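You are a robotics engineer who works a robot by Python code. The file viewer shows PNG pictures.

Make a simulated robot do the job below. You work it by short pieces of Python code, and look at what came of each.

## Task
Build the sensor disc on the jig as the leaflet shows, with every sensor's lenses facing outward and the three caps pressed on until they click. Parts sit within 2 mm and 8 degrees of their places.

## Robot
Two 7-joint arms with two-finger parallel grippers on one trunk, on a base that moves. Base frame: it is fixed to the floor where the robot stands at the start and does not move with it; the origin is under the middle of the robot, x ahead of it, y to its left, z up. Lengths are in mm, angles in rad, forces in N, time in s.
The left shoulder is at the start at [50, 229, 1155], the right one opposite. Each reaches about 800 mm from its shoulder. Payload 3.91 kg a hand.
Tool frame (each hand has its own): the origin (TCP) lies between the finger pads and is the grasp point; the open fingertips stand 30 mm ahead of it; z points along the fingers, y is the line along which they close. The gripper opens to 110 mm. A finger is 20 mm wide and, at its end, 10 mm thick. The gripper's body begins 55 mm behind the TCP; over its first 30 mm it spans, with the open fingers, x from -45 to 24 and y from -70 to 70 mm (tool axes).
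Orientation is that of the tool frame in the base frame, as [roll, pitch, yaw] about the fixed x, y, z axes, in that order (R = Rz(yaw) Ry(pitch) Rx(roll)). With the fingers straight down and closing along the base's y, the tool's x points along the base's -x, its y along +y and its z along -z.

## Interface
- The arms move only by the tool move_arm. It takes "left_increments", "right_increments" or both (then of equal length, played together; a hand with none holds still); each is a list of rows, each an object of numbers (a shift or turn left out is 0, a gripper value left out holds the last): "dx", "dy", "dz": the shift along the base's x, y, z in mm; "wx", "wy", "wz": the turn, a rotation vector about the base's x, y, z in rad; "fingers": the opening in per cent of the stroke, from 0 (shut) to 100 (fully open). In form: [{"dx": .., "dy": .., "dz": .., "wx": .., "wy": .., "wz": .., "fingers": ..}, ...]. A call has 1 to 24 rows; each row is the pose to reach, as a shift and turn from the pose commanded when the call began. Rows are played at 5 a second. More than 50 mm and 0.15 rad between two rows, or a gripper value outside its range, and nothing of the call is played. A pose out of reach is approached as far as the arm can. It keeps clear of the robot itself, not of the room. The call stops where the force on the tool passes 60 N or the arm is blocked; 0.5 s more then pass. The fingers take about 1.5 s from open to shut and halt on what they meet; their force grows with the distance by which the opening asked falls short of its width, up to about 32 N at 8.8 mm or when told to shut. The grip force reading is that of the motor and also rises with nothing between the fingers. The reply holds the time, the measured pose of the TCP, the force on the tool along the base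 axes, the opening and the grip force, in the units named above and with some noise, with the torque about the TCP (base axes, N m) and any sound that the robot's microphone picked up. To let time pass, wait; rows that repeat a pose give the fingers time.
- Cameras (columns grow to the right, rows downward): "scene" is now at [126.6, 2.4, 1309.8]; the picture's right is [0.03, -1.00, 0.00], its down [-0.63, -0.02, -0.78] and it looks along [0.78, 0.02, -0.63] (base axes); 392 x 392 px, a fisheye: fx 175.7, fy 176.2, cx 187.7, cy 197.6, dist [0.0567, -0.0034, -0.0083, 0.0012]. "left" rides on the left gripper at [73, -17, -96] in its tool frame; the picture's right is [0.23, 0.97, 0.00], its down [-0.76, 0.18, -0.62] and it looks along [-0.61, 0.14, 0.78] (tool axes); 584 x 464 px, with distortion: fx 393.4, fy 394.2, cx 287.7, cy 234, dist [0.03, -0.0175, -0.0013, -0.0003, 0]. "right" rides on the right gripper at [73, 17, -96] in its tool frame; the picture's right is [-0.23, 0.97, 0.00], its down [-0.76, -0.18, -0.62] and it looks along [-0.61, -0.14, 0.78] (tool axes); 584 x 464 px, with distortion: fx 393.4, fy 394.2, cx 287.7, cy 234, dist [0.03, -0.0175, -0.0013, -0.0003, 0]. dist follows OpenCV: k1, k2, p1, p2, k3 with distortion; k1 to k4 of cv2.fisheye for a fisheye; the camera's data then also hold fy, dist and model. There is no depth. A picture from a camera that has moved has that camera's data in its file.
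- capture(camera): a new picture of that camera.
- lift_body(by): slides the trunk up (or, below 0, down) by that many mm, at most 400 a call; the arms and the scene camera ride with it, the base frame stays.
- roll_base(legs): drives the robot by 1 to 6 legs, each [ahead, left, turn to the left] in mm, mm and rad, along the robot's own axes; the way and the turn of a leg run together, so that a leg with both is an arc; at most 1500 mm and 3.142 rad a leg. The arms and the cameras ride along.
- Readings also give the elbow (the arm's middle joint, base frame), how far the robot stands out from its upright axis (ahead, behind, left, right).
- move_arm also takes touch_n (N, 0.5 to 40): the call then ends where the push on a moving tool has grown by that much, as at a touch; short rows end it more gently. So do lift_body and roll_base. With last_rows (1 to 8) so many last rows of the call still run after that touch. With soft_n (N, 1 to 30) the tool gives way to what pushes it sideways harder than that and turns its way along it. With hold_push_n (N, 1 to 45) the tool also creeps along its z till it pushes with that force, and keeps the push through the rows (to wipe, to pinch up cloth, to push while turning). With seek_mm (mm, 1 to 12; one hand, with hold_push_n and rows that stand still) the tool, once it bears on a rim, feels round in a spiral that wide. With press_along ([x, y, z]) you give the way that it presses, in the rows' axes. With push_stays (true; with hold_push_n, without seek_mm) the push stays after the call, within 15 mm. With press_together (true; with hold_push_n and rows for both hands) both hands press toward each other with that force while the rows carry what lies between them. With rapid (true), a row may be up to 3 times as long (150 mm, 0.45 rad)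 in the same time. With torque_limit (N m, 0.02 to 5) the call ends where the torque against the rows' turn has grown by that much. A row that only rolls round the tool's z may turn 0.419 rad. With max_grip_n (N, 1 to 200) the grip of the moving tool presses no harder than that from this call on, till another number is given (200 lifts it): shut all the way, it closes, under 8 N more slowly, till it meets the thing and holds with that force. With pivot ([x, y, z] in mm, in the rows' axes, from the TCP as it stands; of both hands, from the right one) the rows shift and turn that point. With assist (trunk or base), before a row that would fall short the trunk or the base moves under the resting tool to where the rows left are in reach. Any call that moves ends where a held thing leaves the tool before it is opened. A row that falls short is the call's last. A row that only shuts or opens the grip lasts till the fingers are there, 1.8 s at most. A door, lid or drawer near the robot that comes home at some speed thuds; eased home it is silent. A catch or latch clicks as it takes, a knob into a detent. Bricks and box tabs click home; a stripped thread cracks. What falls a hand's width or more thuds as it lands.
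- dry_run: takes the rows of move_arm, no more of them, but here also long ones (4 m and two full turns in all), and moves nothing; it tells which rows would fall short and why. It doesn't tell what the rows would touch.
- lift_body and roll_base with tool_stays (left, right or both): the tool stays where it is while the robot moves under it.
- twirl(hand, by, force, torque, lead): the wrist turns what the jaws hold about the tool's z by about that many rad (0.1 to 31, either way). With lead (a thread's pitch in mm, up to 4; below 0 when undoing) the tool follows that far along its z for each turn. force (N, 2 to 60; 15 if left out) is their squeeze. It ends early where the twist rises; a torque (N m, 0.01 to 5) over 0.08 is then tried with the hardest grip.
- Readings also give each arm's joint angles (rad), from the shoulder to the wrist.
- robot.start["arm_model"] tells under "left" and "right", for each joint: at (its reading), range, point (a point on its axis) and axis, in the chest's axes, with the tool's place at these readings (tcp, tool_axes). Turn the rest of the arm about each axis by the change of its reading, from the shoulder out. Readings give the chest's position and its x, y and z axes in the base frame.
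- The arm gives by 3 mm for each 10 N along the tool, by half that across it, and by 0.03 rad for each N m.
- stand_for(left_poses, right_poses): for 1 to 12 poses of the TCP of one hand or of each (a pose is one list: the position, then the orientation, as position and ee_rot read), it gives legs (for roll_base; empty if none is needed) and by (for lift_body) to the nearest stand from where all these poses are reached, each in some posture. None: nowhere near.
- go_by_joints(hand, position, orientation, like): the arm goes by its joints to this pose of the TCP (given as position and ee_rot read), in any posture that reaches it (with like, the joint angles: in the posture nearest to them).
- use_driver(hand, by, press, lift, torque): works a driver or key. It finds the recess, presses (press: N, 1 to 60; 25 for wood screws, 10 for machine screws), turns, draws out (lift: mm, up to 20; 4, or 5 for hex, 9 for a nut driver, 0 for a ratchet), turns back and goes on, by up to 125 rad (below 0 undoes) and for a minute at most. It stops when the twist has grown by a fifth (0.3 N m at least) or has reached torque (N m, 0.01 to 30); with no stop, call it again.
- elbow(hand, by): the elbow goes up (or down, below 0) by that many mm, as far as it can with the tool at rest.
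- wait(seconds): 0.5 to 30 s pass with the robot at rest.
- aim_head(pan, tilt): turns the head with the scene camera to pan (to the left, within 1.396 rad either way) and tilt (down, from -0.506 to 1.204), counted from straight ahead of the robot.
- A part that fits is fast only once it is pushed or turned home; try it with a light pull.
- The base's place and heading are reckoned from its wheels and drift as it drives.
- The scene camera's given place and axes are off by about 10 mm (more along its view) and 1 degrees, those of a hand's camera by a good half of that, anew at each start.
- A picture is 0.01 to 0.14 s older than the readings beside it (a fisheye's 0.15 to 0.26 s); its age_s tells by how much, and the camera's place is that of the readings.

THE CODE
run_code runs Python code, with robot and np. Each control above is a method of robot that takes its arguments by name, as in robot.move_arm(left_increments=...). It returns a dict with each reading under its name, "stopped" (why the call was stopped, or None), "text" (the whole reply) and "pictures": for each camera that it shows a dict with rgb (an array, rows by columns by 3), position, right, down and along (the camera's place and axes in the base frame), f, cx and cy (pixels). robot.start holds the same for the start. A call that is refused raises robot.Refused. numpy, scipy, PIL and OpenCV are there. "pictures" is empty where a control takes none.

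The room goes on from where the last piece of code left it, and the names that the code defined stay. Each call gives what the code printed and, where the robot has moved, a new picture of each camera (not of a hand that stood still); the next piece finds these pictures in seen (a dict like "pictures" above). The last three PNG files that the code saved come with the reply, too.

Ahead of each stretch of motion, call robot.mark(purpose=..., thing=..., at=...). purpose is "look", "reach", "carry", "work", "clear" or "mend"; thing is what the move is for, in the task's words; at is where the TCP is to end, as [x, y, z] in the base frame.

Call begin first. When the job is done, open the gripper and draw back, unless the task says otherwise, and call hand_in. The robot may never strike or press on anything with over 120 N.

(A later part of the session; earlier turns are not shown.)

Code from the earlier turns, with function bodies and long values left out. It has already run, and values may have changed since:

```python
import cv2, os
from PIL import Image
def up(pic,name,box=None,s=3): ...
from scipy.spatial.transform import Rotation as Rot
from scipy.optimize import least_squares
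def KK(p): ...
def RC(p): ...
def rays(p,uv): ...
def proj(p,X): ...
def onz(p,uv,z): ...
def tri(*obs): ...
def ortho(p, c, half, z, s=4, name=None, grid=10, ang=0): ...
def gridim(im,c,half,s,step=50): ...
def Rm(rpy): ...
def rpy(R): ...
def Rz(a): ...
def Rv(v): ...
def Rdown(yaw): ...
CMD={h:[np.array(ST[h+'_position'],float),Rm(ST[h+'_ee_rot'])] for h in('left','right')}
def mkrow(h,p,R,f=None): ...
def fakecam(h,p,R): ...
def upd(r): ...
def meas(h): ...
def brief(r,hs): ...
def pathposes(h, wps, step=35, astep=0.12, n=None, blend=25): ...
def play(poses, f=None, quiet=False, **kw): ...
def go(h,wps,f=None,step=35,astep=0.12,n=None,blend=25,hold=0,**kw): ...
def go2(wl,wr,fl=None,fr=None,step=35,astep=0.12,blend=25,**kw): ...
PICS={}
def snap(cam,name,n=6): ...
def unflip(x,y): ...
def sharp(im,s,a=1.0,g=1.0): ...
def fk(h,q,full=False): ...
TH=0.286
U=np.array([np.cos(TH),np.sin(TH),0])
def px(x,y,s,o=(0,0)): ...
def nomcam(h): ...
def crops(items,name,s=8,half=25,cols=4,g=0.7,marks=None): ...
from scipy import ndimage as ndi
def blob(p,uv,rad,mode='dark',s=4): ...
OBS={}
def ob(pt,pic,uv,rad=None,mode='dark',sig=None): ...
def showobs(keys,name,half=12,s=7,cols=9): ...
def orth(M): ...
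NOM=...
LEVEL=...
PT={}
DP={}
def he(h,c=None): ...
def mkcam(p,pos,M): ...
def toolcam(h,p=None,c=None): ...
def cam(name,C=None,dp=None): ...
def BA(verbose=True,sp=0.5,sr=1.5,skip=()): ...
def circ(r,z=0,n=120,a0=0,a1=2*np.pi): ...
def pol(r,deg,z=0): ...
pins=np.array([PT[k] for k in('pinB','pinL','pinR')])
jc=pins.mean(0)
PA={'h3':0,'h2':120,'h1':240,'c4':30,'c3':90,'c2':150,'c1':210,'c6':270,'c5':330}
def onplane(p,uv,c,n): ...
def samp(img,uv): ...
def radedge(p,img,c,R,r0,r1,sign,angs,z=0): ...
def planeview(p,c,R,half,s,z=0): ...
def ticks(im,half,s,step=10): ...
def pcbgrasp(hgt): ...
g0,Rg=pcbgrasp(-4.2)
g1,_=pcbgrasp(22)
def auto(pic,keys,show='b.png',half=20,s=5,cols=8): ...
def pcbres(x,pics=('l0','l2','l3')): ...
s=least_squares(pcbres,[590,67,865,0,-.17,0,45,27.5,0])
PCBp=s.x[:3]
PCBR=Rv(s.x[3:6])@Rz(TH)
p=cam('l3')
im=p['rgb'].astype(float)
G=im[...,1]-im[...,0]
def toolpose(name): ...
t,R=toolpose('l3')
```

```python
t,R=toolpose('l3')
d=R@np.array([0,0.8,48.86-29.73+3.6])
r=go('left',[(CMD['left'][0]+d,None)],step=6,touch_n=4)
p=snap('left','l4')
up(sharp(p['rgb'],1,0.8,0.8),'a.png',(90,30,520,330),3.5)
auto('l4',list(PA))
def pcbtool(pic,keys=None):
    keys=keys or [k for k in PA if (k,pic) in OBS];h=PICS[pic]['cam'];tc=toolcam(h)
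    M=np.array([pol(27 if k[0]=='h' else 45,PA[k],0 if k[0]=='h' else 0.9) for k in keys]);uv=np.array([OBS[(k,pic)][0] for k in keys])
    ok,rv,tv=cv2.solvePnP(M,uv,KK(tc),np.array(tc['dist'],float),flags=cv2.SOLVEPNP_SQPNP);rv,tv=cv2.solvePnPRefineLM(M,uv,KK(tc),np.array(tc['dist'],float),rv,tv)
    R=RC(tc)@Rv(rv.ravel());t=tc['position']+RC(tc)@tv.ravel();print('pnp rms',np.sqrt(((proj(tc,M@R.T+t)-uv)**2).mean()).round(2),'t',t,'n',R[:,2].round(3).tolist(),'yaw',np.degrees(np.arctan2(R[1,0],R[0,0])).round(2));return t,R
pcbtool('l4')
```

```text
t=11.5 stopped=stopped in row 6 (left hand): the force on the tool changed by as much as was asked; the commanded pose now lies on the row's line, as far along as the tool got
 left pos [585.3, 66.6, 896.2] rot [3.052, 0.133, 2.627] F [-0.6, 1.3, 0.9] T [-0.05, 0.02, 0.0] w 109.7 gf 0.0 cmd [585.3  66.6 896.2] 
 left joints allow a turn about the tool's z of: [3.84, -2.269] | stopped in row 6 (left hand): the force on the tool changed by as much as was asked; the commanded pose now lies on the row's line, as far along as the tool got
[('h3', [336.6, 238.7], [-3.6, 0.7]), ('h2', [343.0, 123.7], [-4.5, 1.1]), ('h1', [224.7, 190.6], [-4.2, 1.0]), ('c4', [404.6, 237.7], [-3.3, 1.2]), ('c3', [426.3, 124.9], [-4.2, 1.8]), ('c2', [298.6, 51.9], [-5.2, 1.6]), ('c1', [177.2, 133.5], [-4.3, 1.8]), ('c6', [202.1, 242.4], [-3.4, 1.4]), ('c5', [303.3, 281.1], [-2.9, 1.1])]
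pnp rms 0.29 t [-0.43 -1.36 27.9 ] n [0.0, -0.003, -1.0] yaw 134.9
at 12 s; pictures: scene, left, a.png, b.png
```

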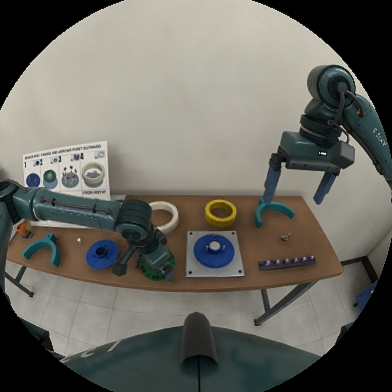

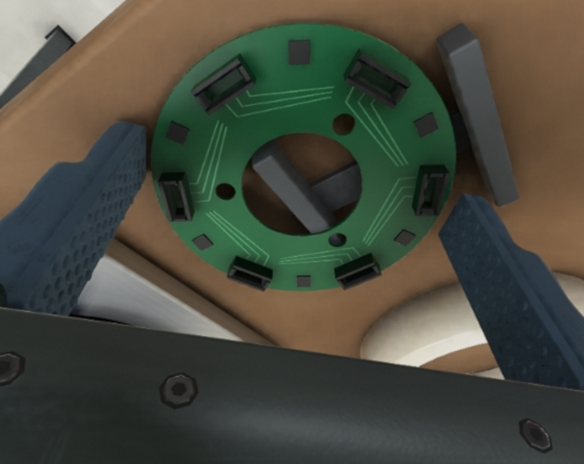

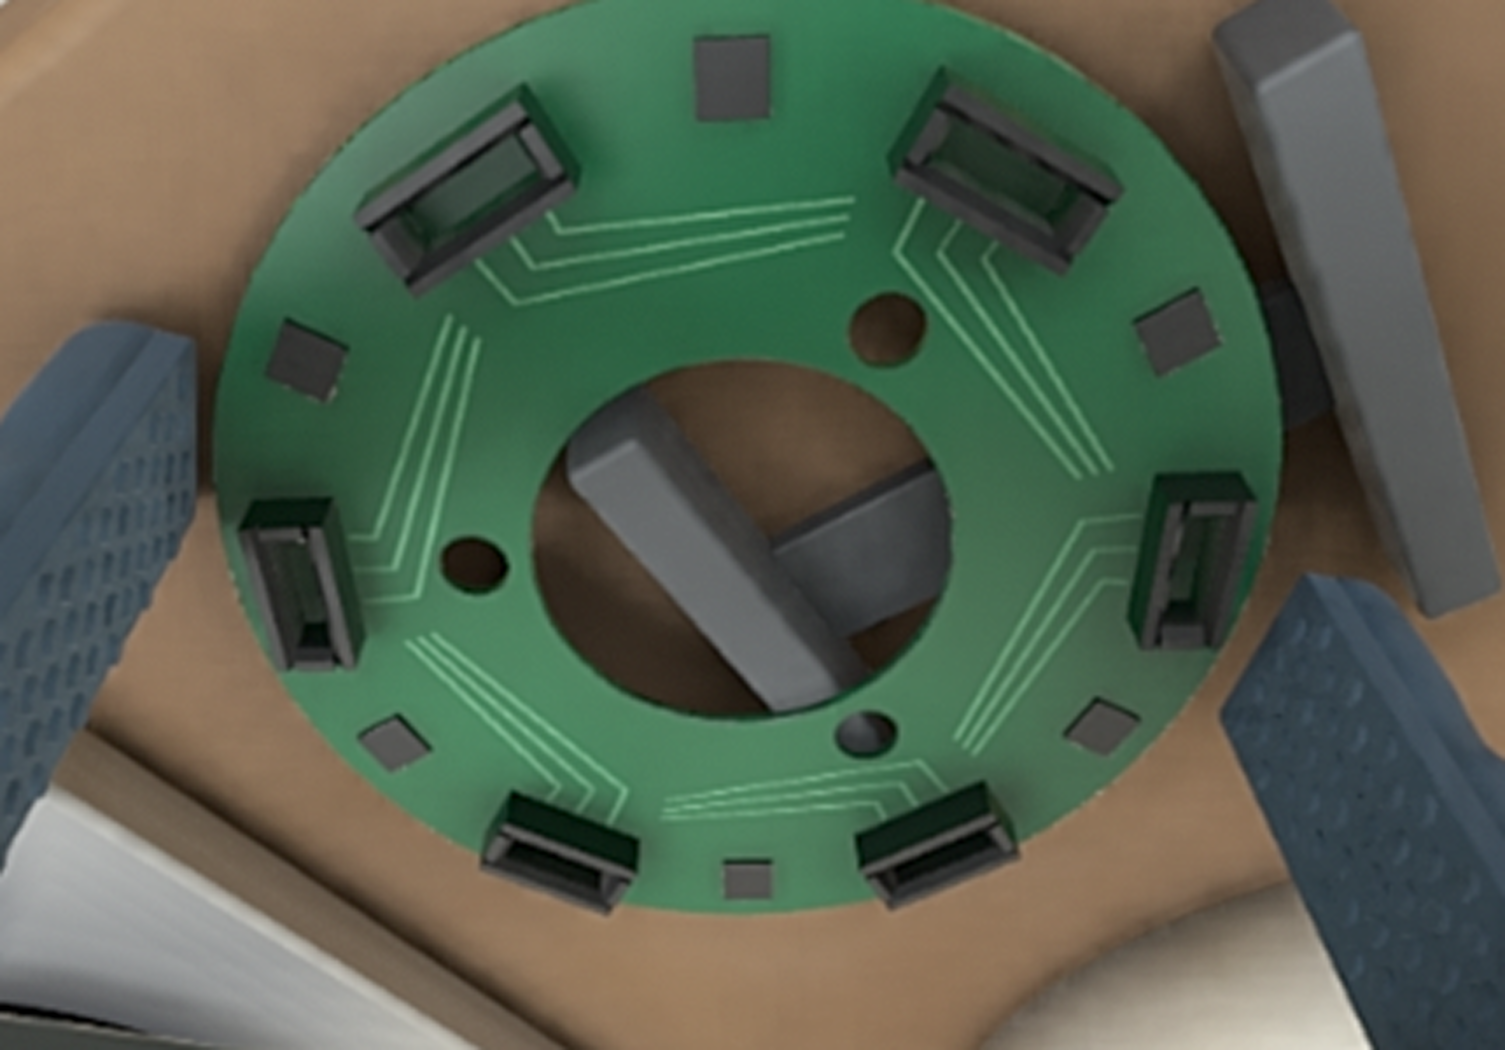

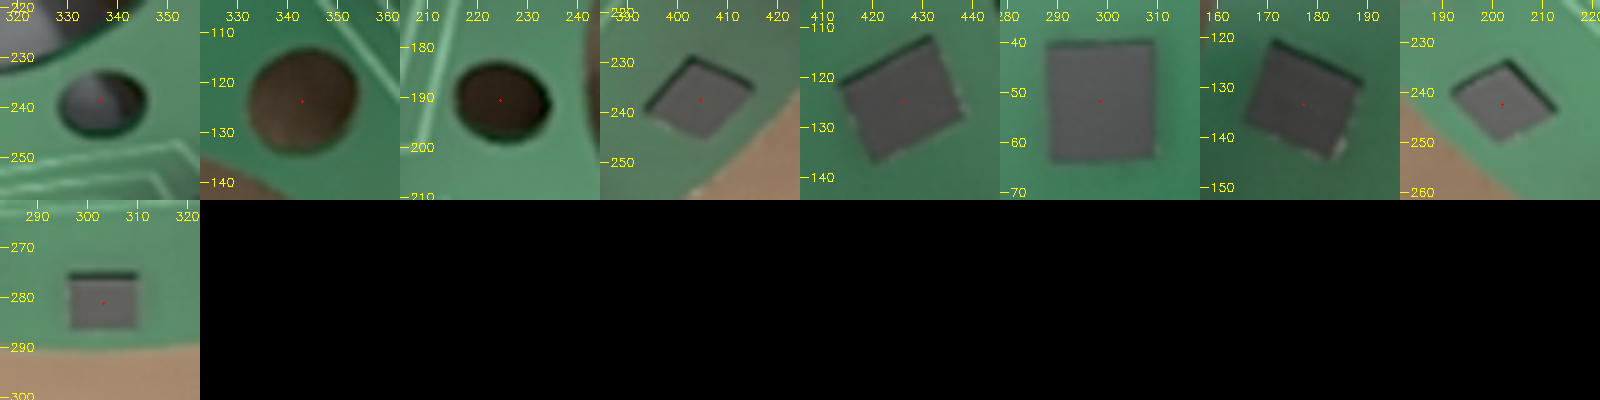

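```python
def campose_tool(name):
    p=PICS[name];h=p['cam'];R=RC(p)@NOM[h][1].T;return p['position']-R@NOM[h][0],R
for n in('l2','l3','l4'):
    t,R=pcbtool(n);a,Ra=np.array(PICS[n]['st']['left_position']),Rm(PICS[n]['st']['left_ee_rot']);b,Rb=campose_tool(n)
    print(n,'read',a,'camtool',b,'drot',Rot.from_matrix(Rb@Ra.T).as_rotvec()*1000,'pcb by read',a+Ra@t,'by cam',b+Rb@t)
print(proj(cam('l4'),[PT['railF'],PT['railB']]),px(1311,65,3.5,(90,30)),px(1465,609,3.5,(90,30)))
```

```text
pnp rms 0.1 t [-60.81  -2.7  152.05] n [0.158, 0.027, -0.987] yaw -179.86
l2 read [ 531.    53.  1018.6] camtool [ 532.78   52.2  1021.29] drot [-0.44 -1.25 -0.86] pcb by read [589.93  67.05 866.43] by cam [591.91  66.13 869.19]
pnp rms 0.19 t [ 0.04  0.96 48.68] n [0.001, -0.003, -1.0] yaw 134.74
l3 read [581.3  65.8 917.1] camtool [583.78  63.07 916.42] drot [ 0.19 -1.09  1.41] pcb by read [589.52  67.34 869.13] by cam [592.05  64.63 868.46]
pnp rms 0.29 t [-0.43 -1.36 27.9 ] n [0.0, -0.003, -1.0] yaw 134.9
l4 read [585.3  66.6 896.2] camtool [586.53  67.65 896.47] drot [ 0.3  -0.   -0.96] pcb by read [589.45  65.57 868.59] by cam [590.68  66.62 868.86]
[[467.85  44.43]
 [510.94 200.16]] (464.2142857142857, 48.214285714285715) (508.2142857142857, 203.64285714285714)
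at 12 s; pictures: none, as the robot has not moved
```

```python
def play(poses,f=None,quiet=False,**kw):
    f=f or {};args={h+'_increments':[mkrow(h,p,R,(f[h][i] if isinstance(f.get(h),list) else f.get(h))) for i,(p,R) in enumerate(ps)] for h,ps in poses.items()}
    r=robot.move_arm(**args,**kw);upd(r)
    for h,ps in poses.items():
        if any(k in kw for k in('hold_push_n','soft_n')): CMD[h]=[meas(h)[0],ps[-1][1] if 'soft_n' not in kw else meas(h)[1]]
        elif r['stopped']:
            m=meas(h)[0];best=None;pl=[tuple(CMD[h])]+list(ps)
            for (a,Ra),(b,Rb) in zip(pl[:-1],pl[1:]):
                a=np.array(a);b=np.array(b);L=(b-a)@(b-a);q=np.clip((m-a)@(b-a)/L,0,1) if L>1e-9 else 1;x=a+q*(b-a);e=np.linalg.norm(x-m)
                if best is None or e<best[0]: best=(e,x,Rv(q*Rot.from_matrix(Rb@Ra.T).as_rotvec())@Ra)
            CMD[h]=[best[1],best[2]] if best[0]<4 else list(meas(h))
        else: CMD[h]=[np.array(ps[-1][0],float),ps[-1][1]]
    if not quiet: brief(r,poses.keys())
    return r
a=PICS['l3']['cmd'][0];q=(meas('left')[0]-a)@d/(d@d);CMD['left']=[a+q*d,Rg]
p1=CMD['left'][0]+Rg@np.array([0,-0.8,0.6])
r=play({'left':[(p1,Rg)]*3},{'left':[100,0,0]},max_grip_n=14)
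p=snap('left','l5')
def pcbobs(pic,t,R,keys=None,show='b.png'):
    tc=toolcam(PICS[pic]['cam']);done=[]
    for k in keys or PA:
        X=t+R@pol(27 if k[0]=='h' else 45,PA[k],0 if k[0]=='h' else 0.9);uv=proj(tc,X)[0]
        TOBS[(k,pic)]=blob(pic,uv,3.2*393/((X-tc['position'])@tc['along']),'ng');done.append((k,pic))
    if show: crops([(pic,TOBS[k]) for k in done],show,5,20,9,marks=[TOBS[k] for k in done])
    M=np.array([pol(27 if k[0]=='h' else 45,PA[k],0 if k[0]=='h' else 0.9) for k,_ in done]);return pnp(tc,M,np.array([TOBS[k] for k in done]))
def pnp(tc,M,uv):
    M=np.array(M,float);uv=np.array(uv,float)
    ok,rv,tv=cv2.solvePnP(M,uv,KK(tc),np.array(tc['dist'],float),flags=cv2.SOLVEPNP_SQPNP);rv,tv=cv2.solvePnPRefineLM(M,uv,KK(tc),np.array(tc['dist'],float),rv,tv)
    R=RC(tc)@Rv(rv.ravel());t=tc['position']+RC(tc)@tv.ravel();print('pnp rms',np.sqrt(((proj(tc,M@R.T+t)-uv)**2).mean()).round(2),'t',t,'n',R[:,2].round(3).tolist(),'yaw',np.degrees(np.arctan2(R[1,0],R[0,0])).round(2));return t,R
TOBS={}
ht,hR=pcbobs('l5',*pcbtool('l4'))
up(sharp(p['rgb'],1,0.8,0.8),'a.png',(90,30,520,330),3.5)
```

```text
t=12.8 stopped=None
 left pos [585.6, 67.5, 896.8] rot [3.054, 0.133, 2.627] F [-1.6, -1.2, 0.3] T [-0.01, 0.04, -0.03] w 102.1 gf 12.5 cmd [585.4  66.9 895.6] 
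 left_mean force: [-0.16, 0.12, -0.17] | right_mean force: [0.45, 0.11, 0.01] | left joints allow a turn about the tool's z of: [3.84, -2.269]
pnp rms 0.29 t [-0.43 -1.36 27.9 ] n [0.0, -0.003, -1.0] yaw 134.9
pnp rms 0.24 t [-0.83 -0.3  27.65] n [0.002, -0.007, -1.0] yaw 134.89
at 13 s; pictures: scene, left, b.png, a.png
```

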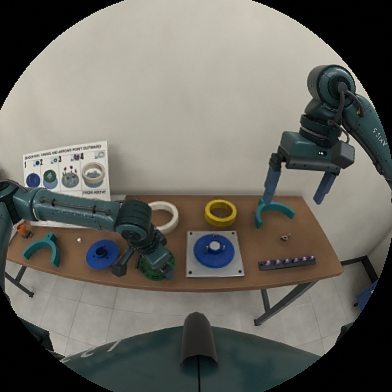

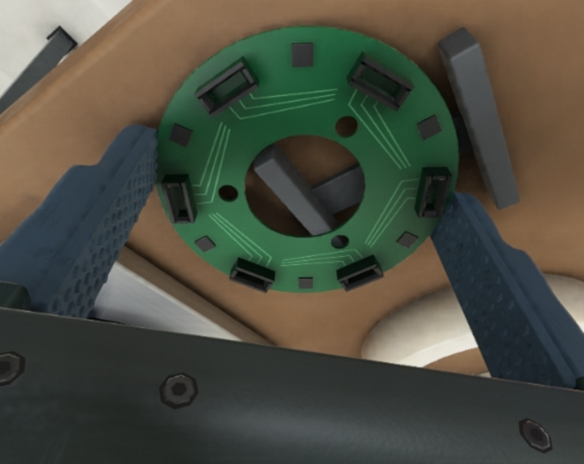

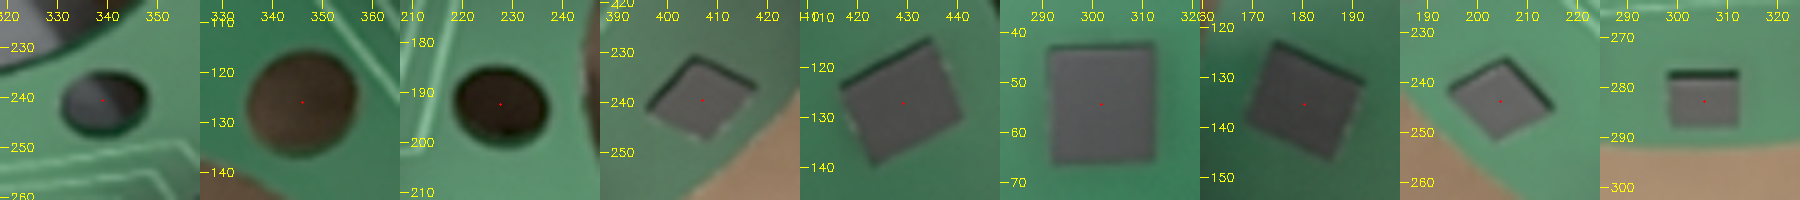

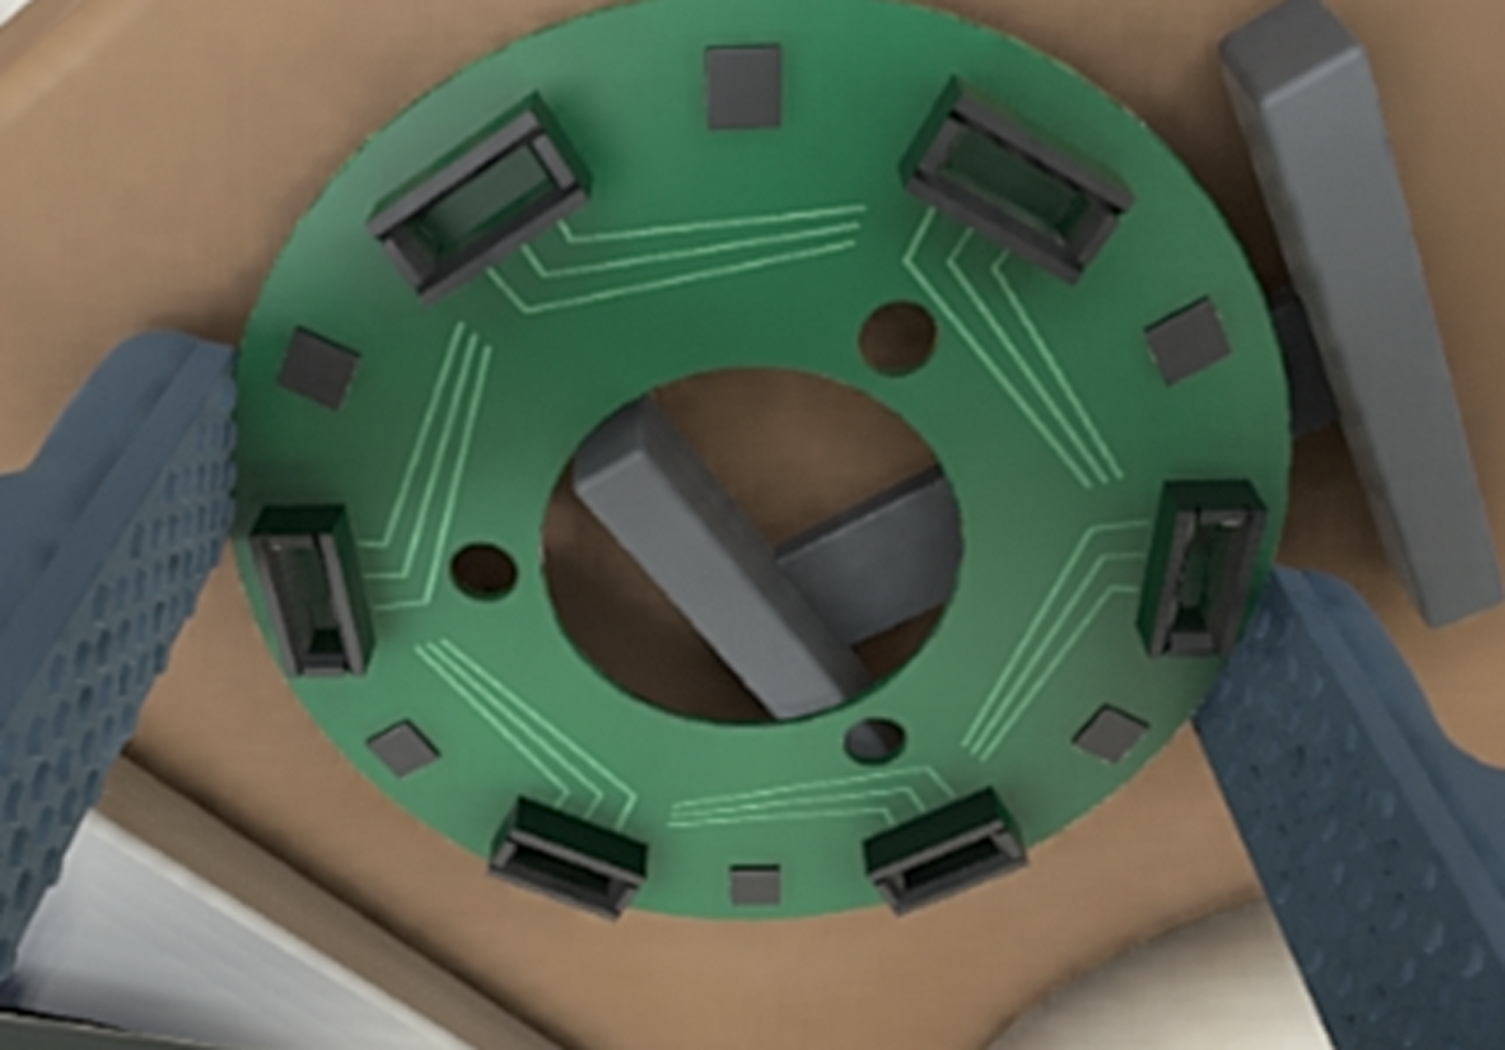

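```python
pins=np.array([PT[k] for k in('pinB','pinL','pinR')]);jc=pins.mean(0);JA=np.mean((np.arctan2((pins-jc)[:,1],(pins-jc)[:,0])-np.radians([0,120,-120])));print(jc,JA)
robot.mark(purpose='carry',thing='green circuit board',at=[float(jc[0]),float(jc[1]),912])
Rl=Rdown(JA-np.radians(45))
c0=CMD['left'][0]
r=go('left',[(c0+Rg@[0,0,-12],Rg),(c0+[5,-8,45],Rl)],step=14,astep=0.06)
p=snap('left','l6');ht,hR=pcbobs('l6',ht,hR,show=None)
up(sharp(p['rgb'],1,0.8,0.8),'a.png',None,2.5)
```

```text
[672.94 -77.23 915.29] 0.28057444982076385
t=14.3 stopped=None
 left pos [592.5, 59.6, 940.7] rot [3.14, -0.004, 2.634] F [-0.6, -0.6, 0.0] T [0.01, -0.02, -0.01] w 102.1 gf 12.4 cmd [590.4  58.9 940.6] 
 left joints allow a turn about the tool's z of: [3.665, -2.269]
pnp rms 0.35 t [-0.81 -0.27 27.74] n [0.002, -0.007, -1.0] yaw 134.88
at 14 s; pictures: scene, left, a.png
```

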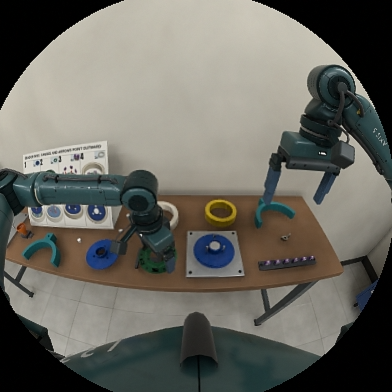

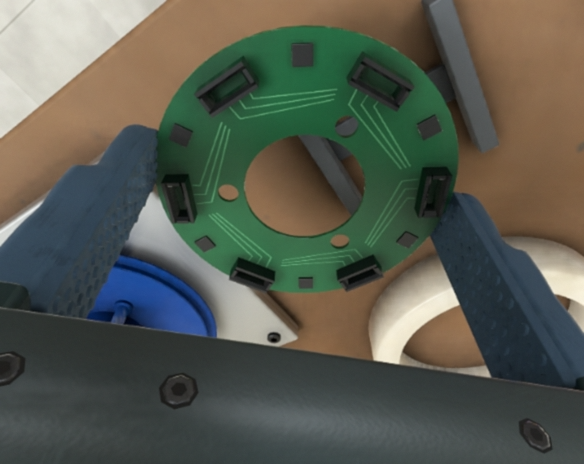

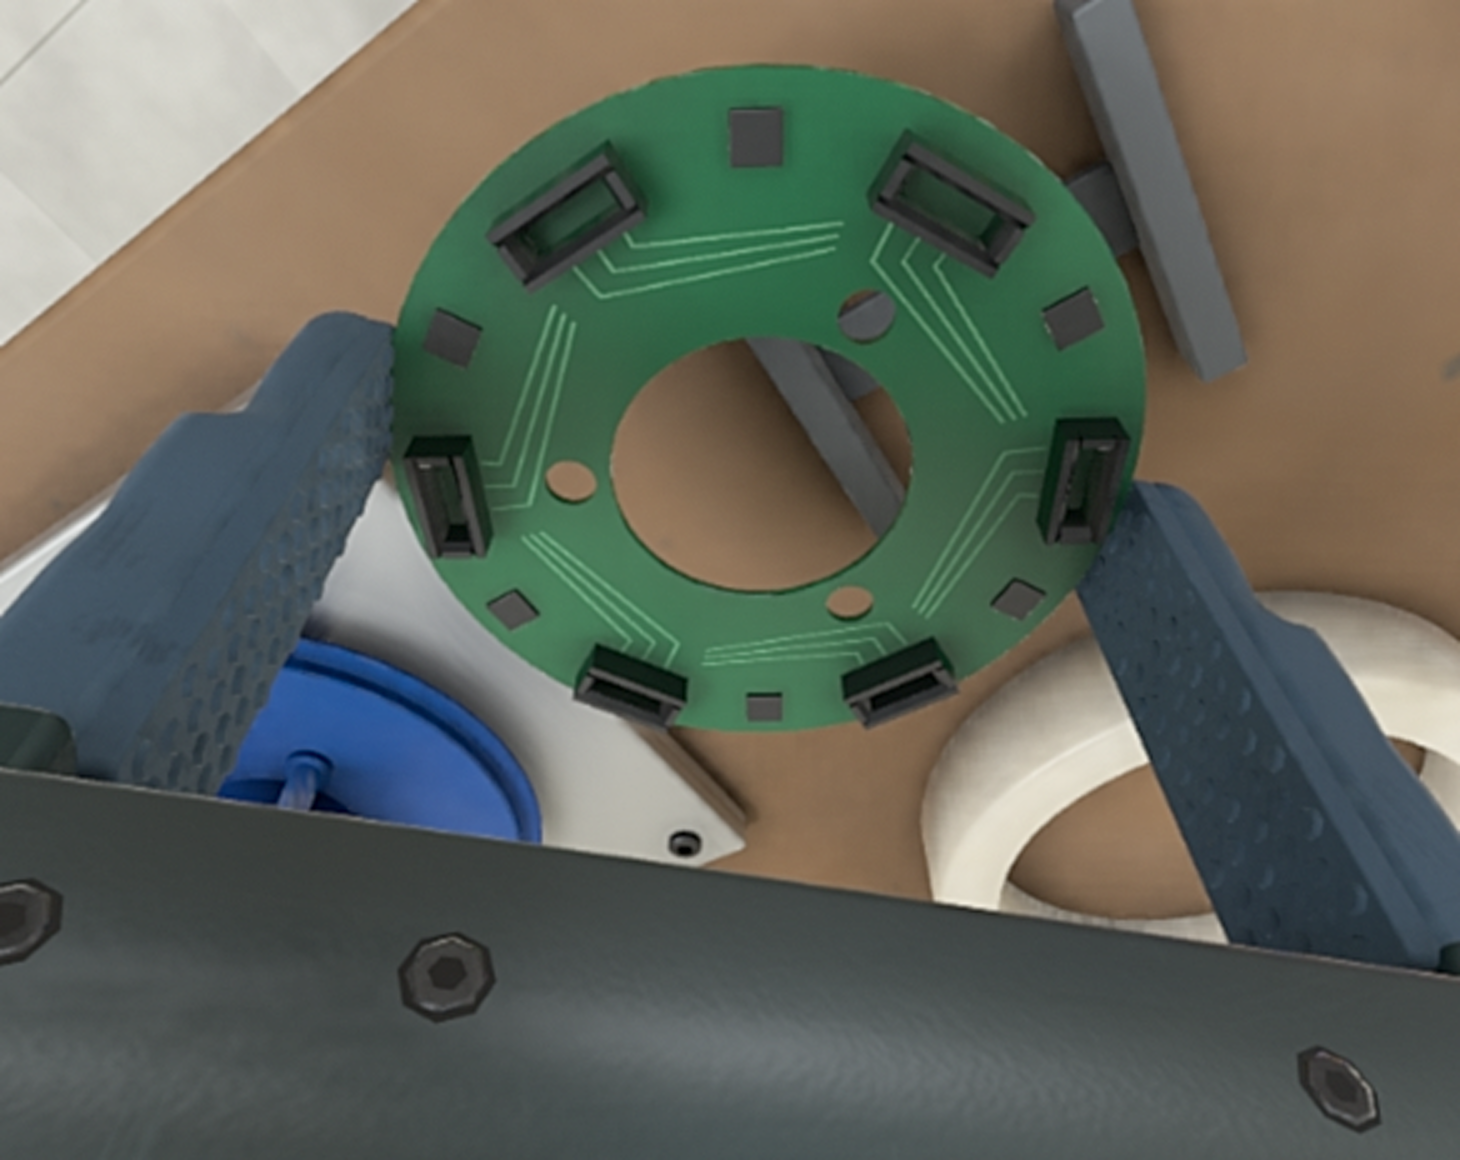

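```python
ob('bBL','l6',px(685,843,2.5),6)
SN=[]
for a,b in zip([(614,609),(571,624),(530,638),(490,652),(452,666),(415,679)],[(674,88),(579,111),(486,133),(396,154),(307,174),(221,193)]):
    X_,e=tri((cam('r0'),px(*a,2)),(cam('r1'),px(*b,2.5)));SN.append(X_);print(X_,e)
def place_pose(c,yaw,ht,hR):
    R=Rz(yaw)@hR.T;return np.array(c)-R@ht,R
pl,Rl=place_pose([jc[0],jc[1],jc[2]+1.6+13],JA,ht,hR);print(pl,rpy(Rl))
c0=CMD['left'][0];mid=c0+0.4*(pl-c0);mid[2]=972;mid2=c0+0.85*(pl-c0);mid2[2]=970
pr=SN[3]-45*U;pr[2]=1020;print(pr)
print(robot.dry_run(left_increments=[mkrow('left',pl,Rl)],right_increments=[mkrow('right',pr,Rdown(TH))])['text'])
```

```text
[ 667.39 -238.45  883.14] [array([ 0.4, -0. ]), array([-0.6, -0.2])]
[ 676.37 -268.43  882.73] [array([ 0.5, -0. ]), array([-0.8, -0.2])]
[ 685.51 -298.53  881.82] [array([ 0.4, -0.1]), array([-0.6, -0.1])]
[ 694.43 -328.66  881.48] [array([ 0.4, -0.1]), array([-0.8, -0.1])]
[ 703.08 -358.56  881.9 ] [array([ 0.2, -0.1]), array([-0.4, -0.1])]
[ 711.7  -388.5   881.82] [array([ 0.2, -0.1]), array([-0.4, -0. ])]
[672.5  -76.44 957.63] [-3.13 -0.    2.63]
[ 651.26 -341.35 1020.  ]
every row is in reach
at 14 s; pictures: scene
```

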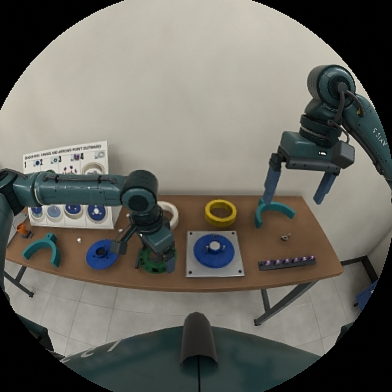

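```python
r=go2([(mid,Rl),(mid2,Rl),(pl,Rl)],[(pr,Rdown(JA))],fr=26,step=24)
p=snap('left','l7');ht,hR=pcbobs('l7',ht,hR,keys=['c1','c2','c3','c4','c5','c6'],show=None);snap('right','r2')
up(sharp(p['rgb'],1,0.8,0.8),'a.png',None,2.5);up(sharp(PICS['r2']['rgb'],1,0.8,0.8),'b.png',None,2.5)
for k in('bFL','bFR','bBL','bBR','post','pinB','pinL','pinR'): print(k,proj(cam('l7'),PT[k]))
```

```text
t=16.8 stopped=None
 left pos [673.3, -76.2, 958.6] rot [-3.134, -0.001, 2.633] F [-0.4, -0.7, -0.1] T [0.0, 0.02, 0.01] w 102.1 gf 13.3 cmd [672.5 -76.4 957.6]
 right pos [652.5, -341.5, 1020.3] rot [-3.141, 0.002, -2.863] F [0.3, -0.3, -0.5] T [0.01, 0.0, -0.01] w 28.5 gf 0.0 cmd [ 651.3 -341.4 1020. ] 
 left joints allow a turn about the tool's z of: [3.665, -2.269] | right joints allow a turn about the tool's z of: [5.236, -0.698]
pnp rms 0.13 t [-0.8  -0.28 27.54] n [0.001, -0.005, -1.0] yaw 134.9
bFL [[ 373.21 -167.53]]
bFR [[83.82 70.43]]
bBL [[488.71 161.53]]
bBR [[263.23 266.74]]
post [[300.53 150.82]]
pinB [[335.31 215.88]]
pinL [[340.91 104.45]]
pinR [[231.76 169.29]]
at 17 s; pictures: scene, right, left, a.png, b.png
```

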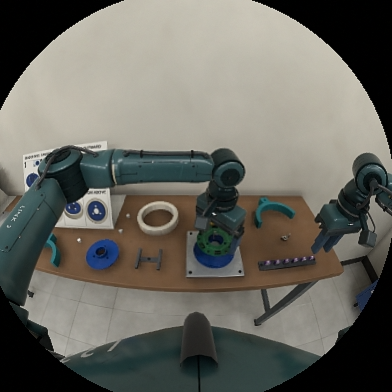

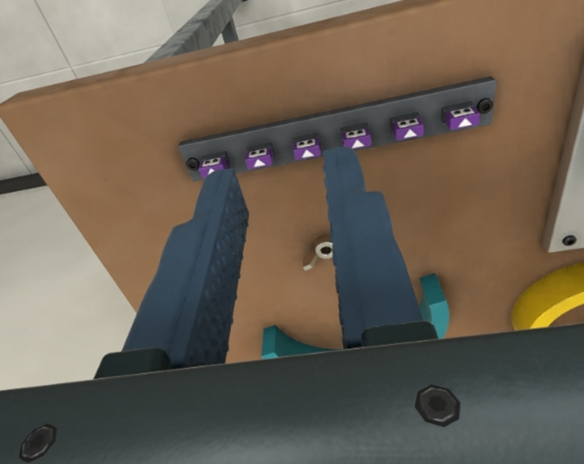

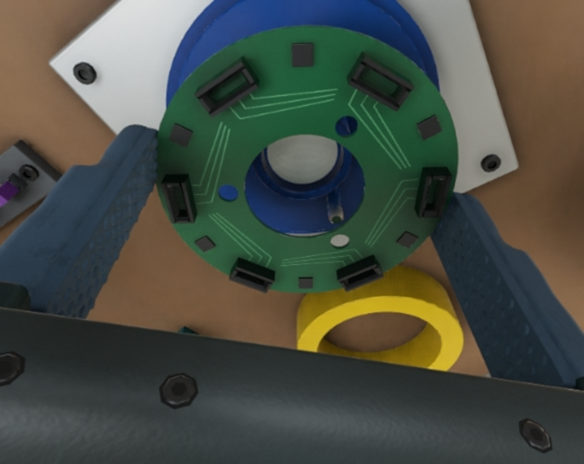

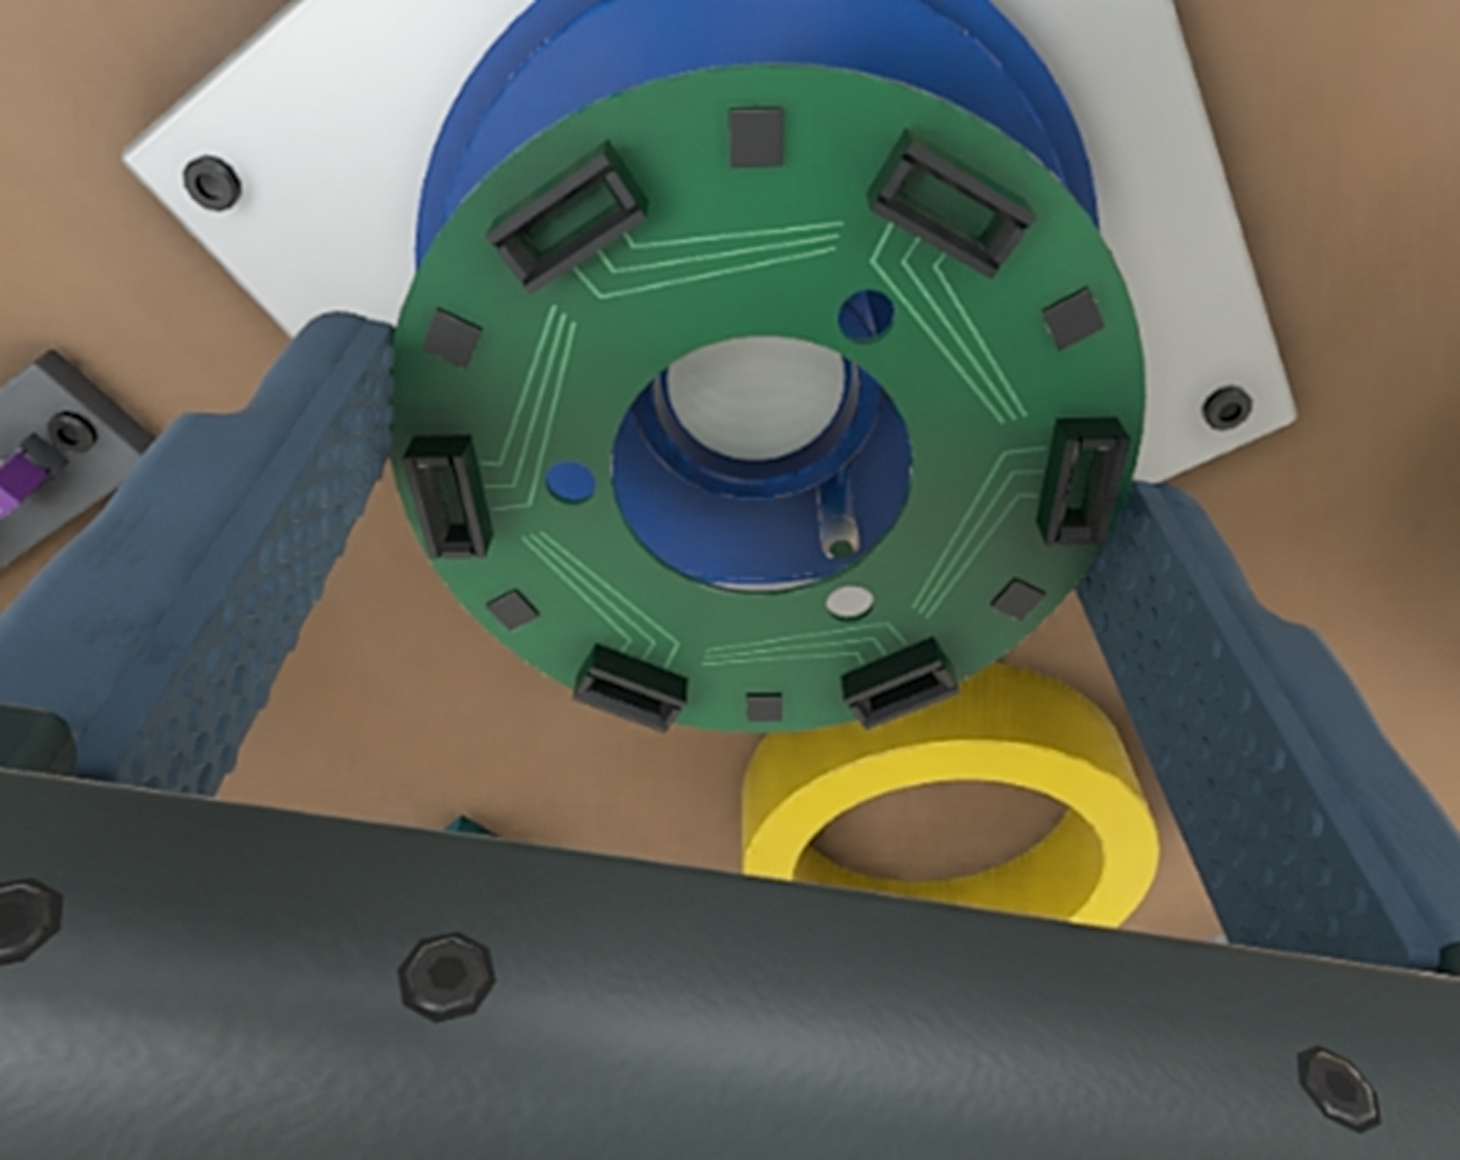

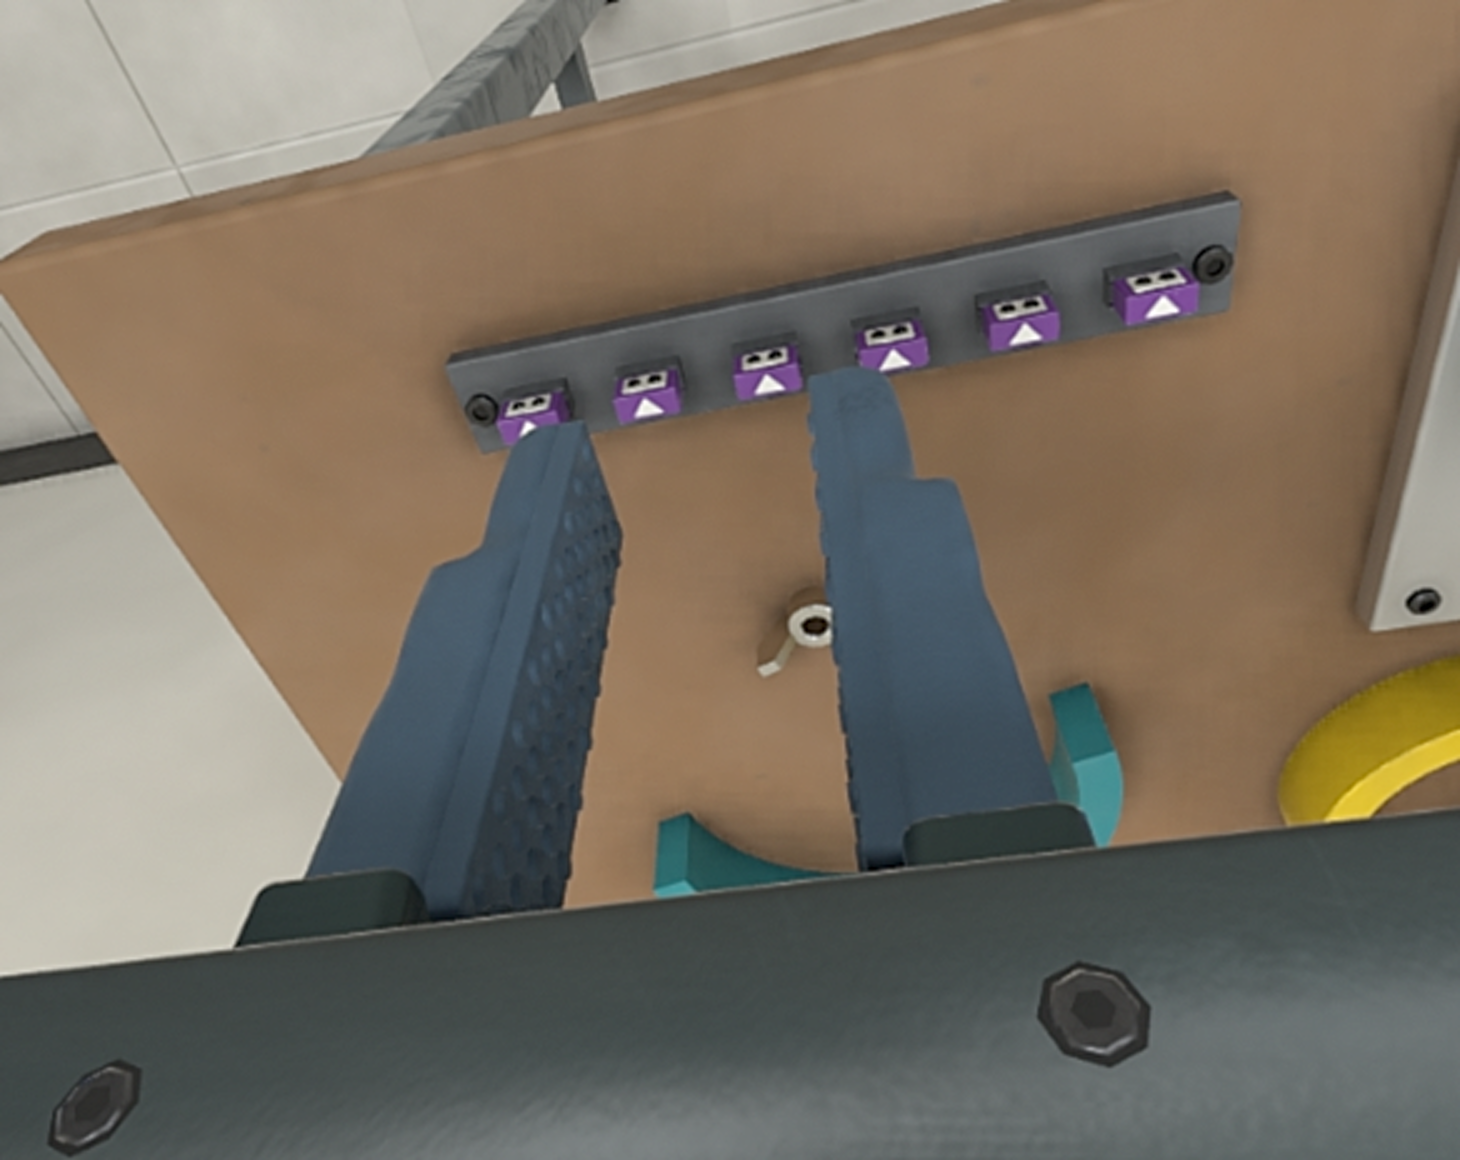

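```python
ob('bFR','l7',px(213,183,2.5),11);ob('bBL','l7',px(1227,408,2.5),9);ob('pinB','l7',px(842,548,2.5),sig=.4);ob('bBR','r2',px(1423,601,2.5),6)
ob('bS1','l7',px(73,432,2.5),sig=.8);ob('bS1','r2',px(1213,264,2.5),sig=.5);ob('bS1','r1',px(724,66,2.5),sig=.5);ob('bS1','r0',px(637,581,2),sig=.5)
ob('bS2','r2',px(482,410,2.5),sig=.5);ob('bS2','r0',px(402,667,2),sig=.7)
for i,(a,b) in enumerate(zip([(1163,309),(1025,336),(894,361),(769,385),(648,410),None],[(674,88),(579,111),(486,133),(396,154),(307,174),(221,193)])):
    if a: ob('a%d'%i,'r2',px(*a,2.5),5,'light')
    ob('a%d'%i,'r1',px(*b,2.5),4,'light')
def tricen(pic,uv,rad):
    p=PICS[pic];s=4;h=int(rad*1.6+2);x0,y0=int(round(uv[0]))-h,int(round(uv[1]))-h
    g=cv2.resize(p['rgb'][y0:y0+2*h+1,x0:x0+2*h+1,1].astype(np.float32),None,fx=s,fy=s,interpolation=cv2.INTER_CUBIC)
    c=h*s+s//2;hi=g[c-4:c+5,c-4:c+5].max();lo=np.percentile(g,35);m=g>(hi+lo)/2+0.05*(hi-lo);m=ndi.binary_opening(m,iterations=2);lab,n=ndi.label(m)
    k=np.bincount(lab[c-6:c+7,c-6:c+7].ravel())[1:].argmax()+1;yy,xx=np.nonzero(lab==k);return np.array([(xx.mean()+.5)/s-.5+x0,(yy.mean()+.5)/s-.5+y0])
for k in list(OBS):
    if k[0][0]=='a': OBS[k]=(tricen(k[1],OBS[k][0],5),0.3)
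def circfit(p,img,c,r0,dr,sign,angs,R=np.eye(3),fixr=None):
    c=np.array(c,float)
    for it in range(2):
        e=radedge(p,img,c,R,r0-dr,r0+dr,sign,angs);a=np.radians(list(angs));Q=np.c_[e[:,0]*np.cos(a),e[:,0]*np.sin(a)]
        s=least_squares(lambda x:np.hypot(Q[:,0]-x[0],Q[:,1]-x[1])-(fixr or x[2]),[0,0,r0],loss='cauchy',f_scale=0.15);c=c+R@[s.x[0],s.x[1],0];r0=fixr or s.x[2];dr=min(dr,1.5)
    return c,r0,np.median(np.abs(s.fun))
for b,an in(('r1',range(0,360,6)),('r0',range(0,360,6)),('l0',range(0,360,6)),('l7',range(-110,50,4))):
    p=cam(b);c,r_,e=circfit(p,p['rgb'][...,0].astype(float),PT['post'],14.8,2.5,-1,an);print(b,c,r_,e);ob('post',b,proj(p,c)[0],sig=.35)
showobs([k for k in OBS if k[1] in('l7','r2','l6') or k[0][0]=='a' or k[0][:2]=='bS'],'a.png',14,7,8)
LEVEL+= [(['a%d'%i for i in range(6)],0.15),(['bS1','bS2'],0.2)]
BA(sp=0.8)
def ptool(name,X): t,R=toolpose(name);return (np.array(X)-t)@R
pins=np.array([PT[k] for k in('pinB','pinL','pinR')]);jc=pins.mean(0);JA=np.mean((np.arctan2((pins-jc)[:,1],(pins-jc)[:,0])-np.radians([0,120,-120])));print(jc,JA,np.linalg.norm(pins-jc,axis=1))
t,R=toolpose('l7');holes=np.array([t+R@(ht+hR@pol(27,a)) for a in(0,120,240)]);print(pins-holes,(R@hR)[:,2].round(4).tolist())
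```

```text
r1 [672.79 -77.84 902.79] 14.399978266113651 0.04200352979064448
r0 [672.59 -77.57 902.79] 14.342962690384072 0.18109574777435888
l0 [673.24 -77.73 902.79] 14.295690800669753 0.2338585516344871
l7 [673.5  -77.35 902.79] 14.307453552708028 0.004261065224391736
chi2 68.90762620816713 dof 171
left [-4.83 -3.82  5.01 -5.74 -9.34 -1.56] +- [0.28 0.45 0.74 2.35 1.74 1.26]
right [  2.19  -2.5   10.22   4.44  -3.43 -21.29] +- [0.25 0.45 0.73 2.4  1.6  1.35]
scene [-1.18 -3.17 -3.99 -7.39 -3.65 13.58] +- [3.5  4.08 2.1  6.6  5.39 3.97]
base [-6.46  3.61 -1.67] +- [1.   1.38 1.93]
tool [  9.64  29.82   0.25  23.04  25.03 -63.34] +- [0.09 0.49 0.26 0.47 0.28 0.67]
l0 [-0.02  0.72  0.    0.9   0.27  0.52] rms 0.22 []
l2 [ 0.02 -0.36  1.65 -0.08 -0.99  0.29] rms 0.20 []
l3 [ 0.31 -0.85 -0.38 -0.51 -0.09  0.46] rms 0.16 []
l4 [ 0.35  0.89  0.2   0.11 -0.24 -0.48] rms 0.11 []
l6 [-0.69  0.05 -0.9   0.18  0.56 -0.11] rms 0.07 []
l7 [-0.16 -0.49 -0.26 -0.02 -0.03 -0.04] rms 0.09 []
leaf [-0.18 -0.67 -0.49 -0.59  0.68 -0.76] rms 0.12 []
r0 [ 0.16  0.16  0.23 -0.49 -0.15  0.07] rms 0.23 []
r1 [ 0.18  0.68  0.36  0.9  -0.03 -0.63] rms 0.18 []
r2 [ 0.06 -0.14 -0.43 -0.25 -0.07  0.35] rms 0.08 []
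s1 [-0.08 -0.15 -0.08 -0.23  0.3  -0.25] rms 0.13 []
s2 [ 0.03  0.17  0.1   0.38 -0.14  0.2 ] rms 0.16 []
h1 [583.39  40.24 867.1 ] +- [0.67 0.4  1.04]
h2 [570.72  85.2  865.75] +- [0.74 0.42 1.18]
h3 [615.09  73.73 872.99] +- [0.89 0.41 1.1 ]
c1 [558.93  34.24 864.14] +- [0.61 0.4  1.05]
c2 [546.75  77.43 862.45] +- [0.64 0.41 1.19]
c3 [577.59 109.79 868.03] +- [0.83 0.51 1.25]
c4 [620.38  98.69 875.32] +- [0.88 0.45 1.07]
c5 [632.59  55.48 876.64] +- [0.81 0.4  1.01]
c6 [601.7   23.29 871.22] +- [0.69 0.4  1.01]
bFL [588.72 -31.34 872.3 ] +- [0.58 0.41 0.94]
bBL [719.12   6.43 872.31] +- [0.73 0.43 0.93]
cap1 [732.6  252.61 868.11] +- [1.89 1.38 1.62]
cap2 [660.24 238.91 868.11] +- [1.47 1.21 1.61]
spot [637.59 184.43 858.  ] +- [2.2  1.75 2.87]
leaf [661.28 271.93 862.32] +- [1.77 1.54 1.9 ]
railF [555.62 119.39 868.84] +- [0.95 0.71 1.75]
railB [620.35 138.08 868.9 ] +- [1.5  0.88 1.75]
bBR [ 757.24 -124.11  872.29] +- [0.81 0.47 0.94]
bFR [ 626.48 -162.01  872.28] +- [0.63 0.51 0.94]
cap3 [567.76 364.25 868.1 ] +- [1.6  1.92 1.63]
post [672.84 -77.77 903.51] +- [0.65 0.4  0.94]
pinB [699.27 -70.08 916.34] +- [0.75 0.42 0.96]
pinL [653.33 -58.54 916.32] +- [0.73 0.55 0.97]
pinR [ 666.52 -103.67  916.31] +- [0.74 0.52 0.97]
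bS1 [ 662.88 -222.28  868.23] +- [0.67 0.51 1.04]
bS2 [ 715.27 -402.76  868.22] +- [0.96 0.88 1.08]
a0 [ 668.19 -237.95  884.2 ] +- [0.7  0.52 1.16]
a1 [ 676.85 -267.75  884.21] +- [0.72 0.53 1.16]
a2 [ 685.5  -297.57  884.2 ] +- [0.76 0.56 1.16]
a3 [ 694.15 -327.33  884.21] +- [0.8  0.61 1.17]
a4 [ 702.77 -357.12  884.2 ] +- [0.84 0.69 1.17]
[673.04 -77.43 916.32] 0.27872445394208994 [27.24 27.3  27.04]
[[ -0.27  -0.   -14.42]
 [ -0.84   0.19 -14.45]
 [ -0.52   0.02 -14.56]] [0.0009, 0.0021, 1.0]
at 17 s; pictures: a.png
```

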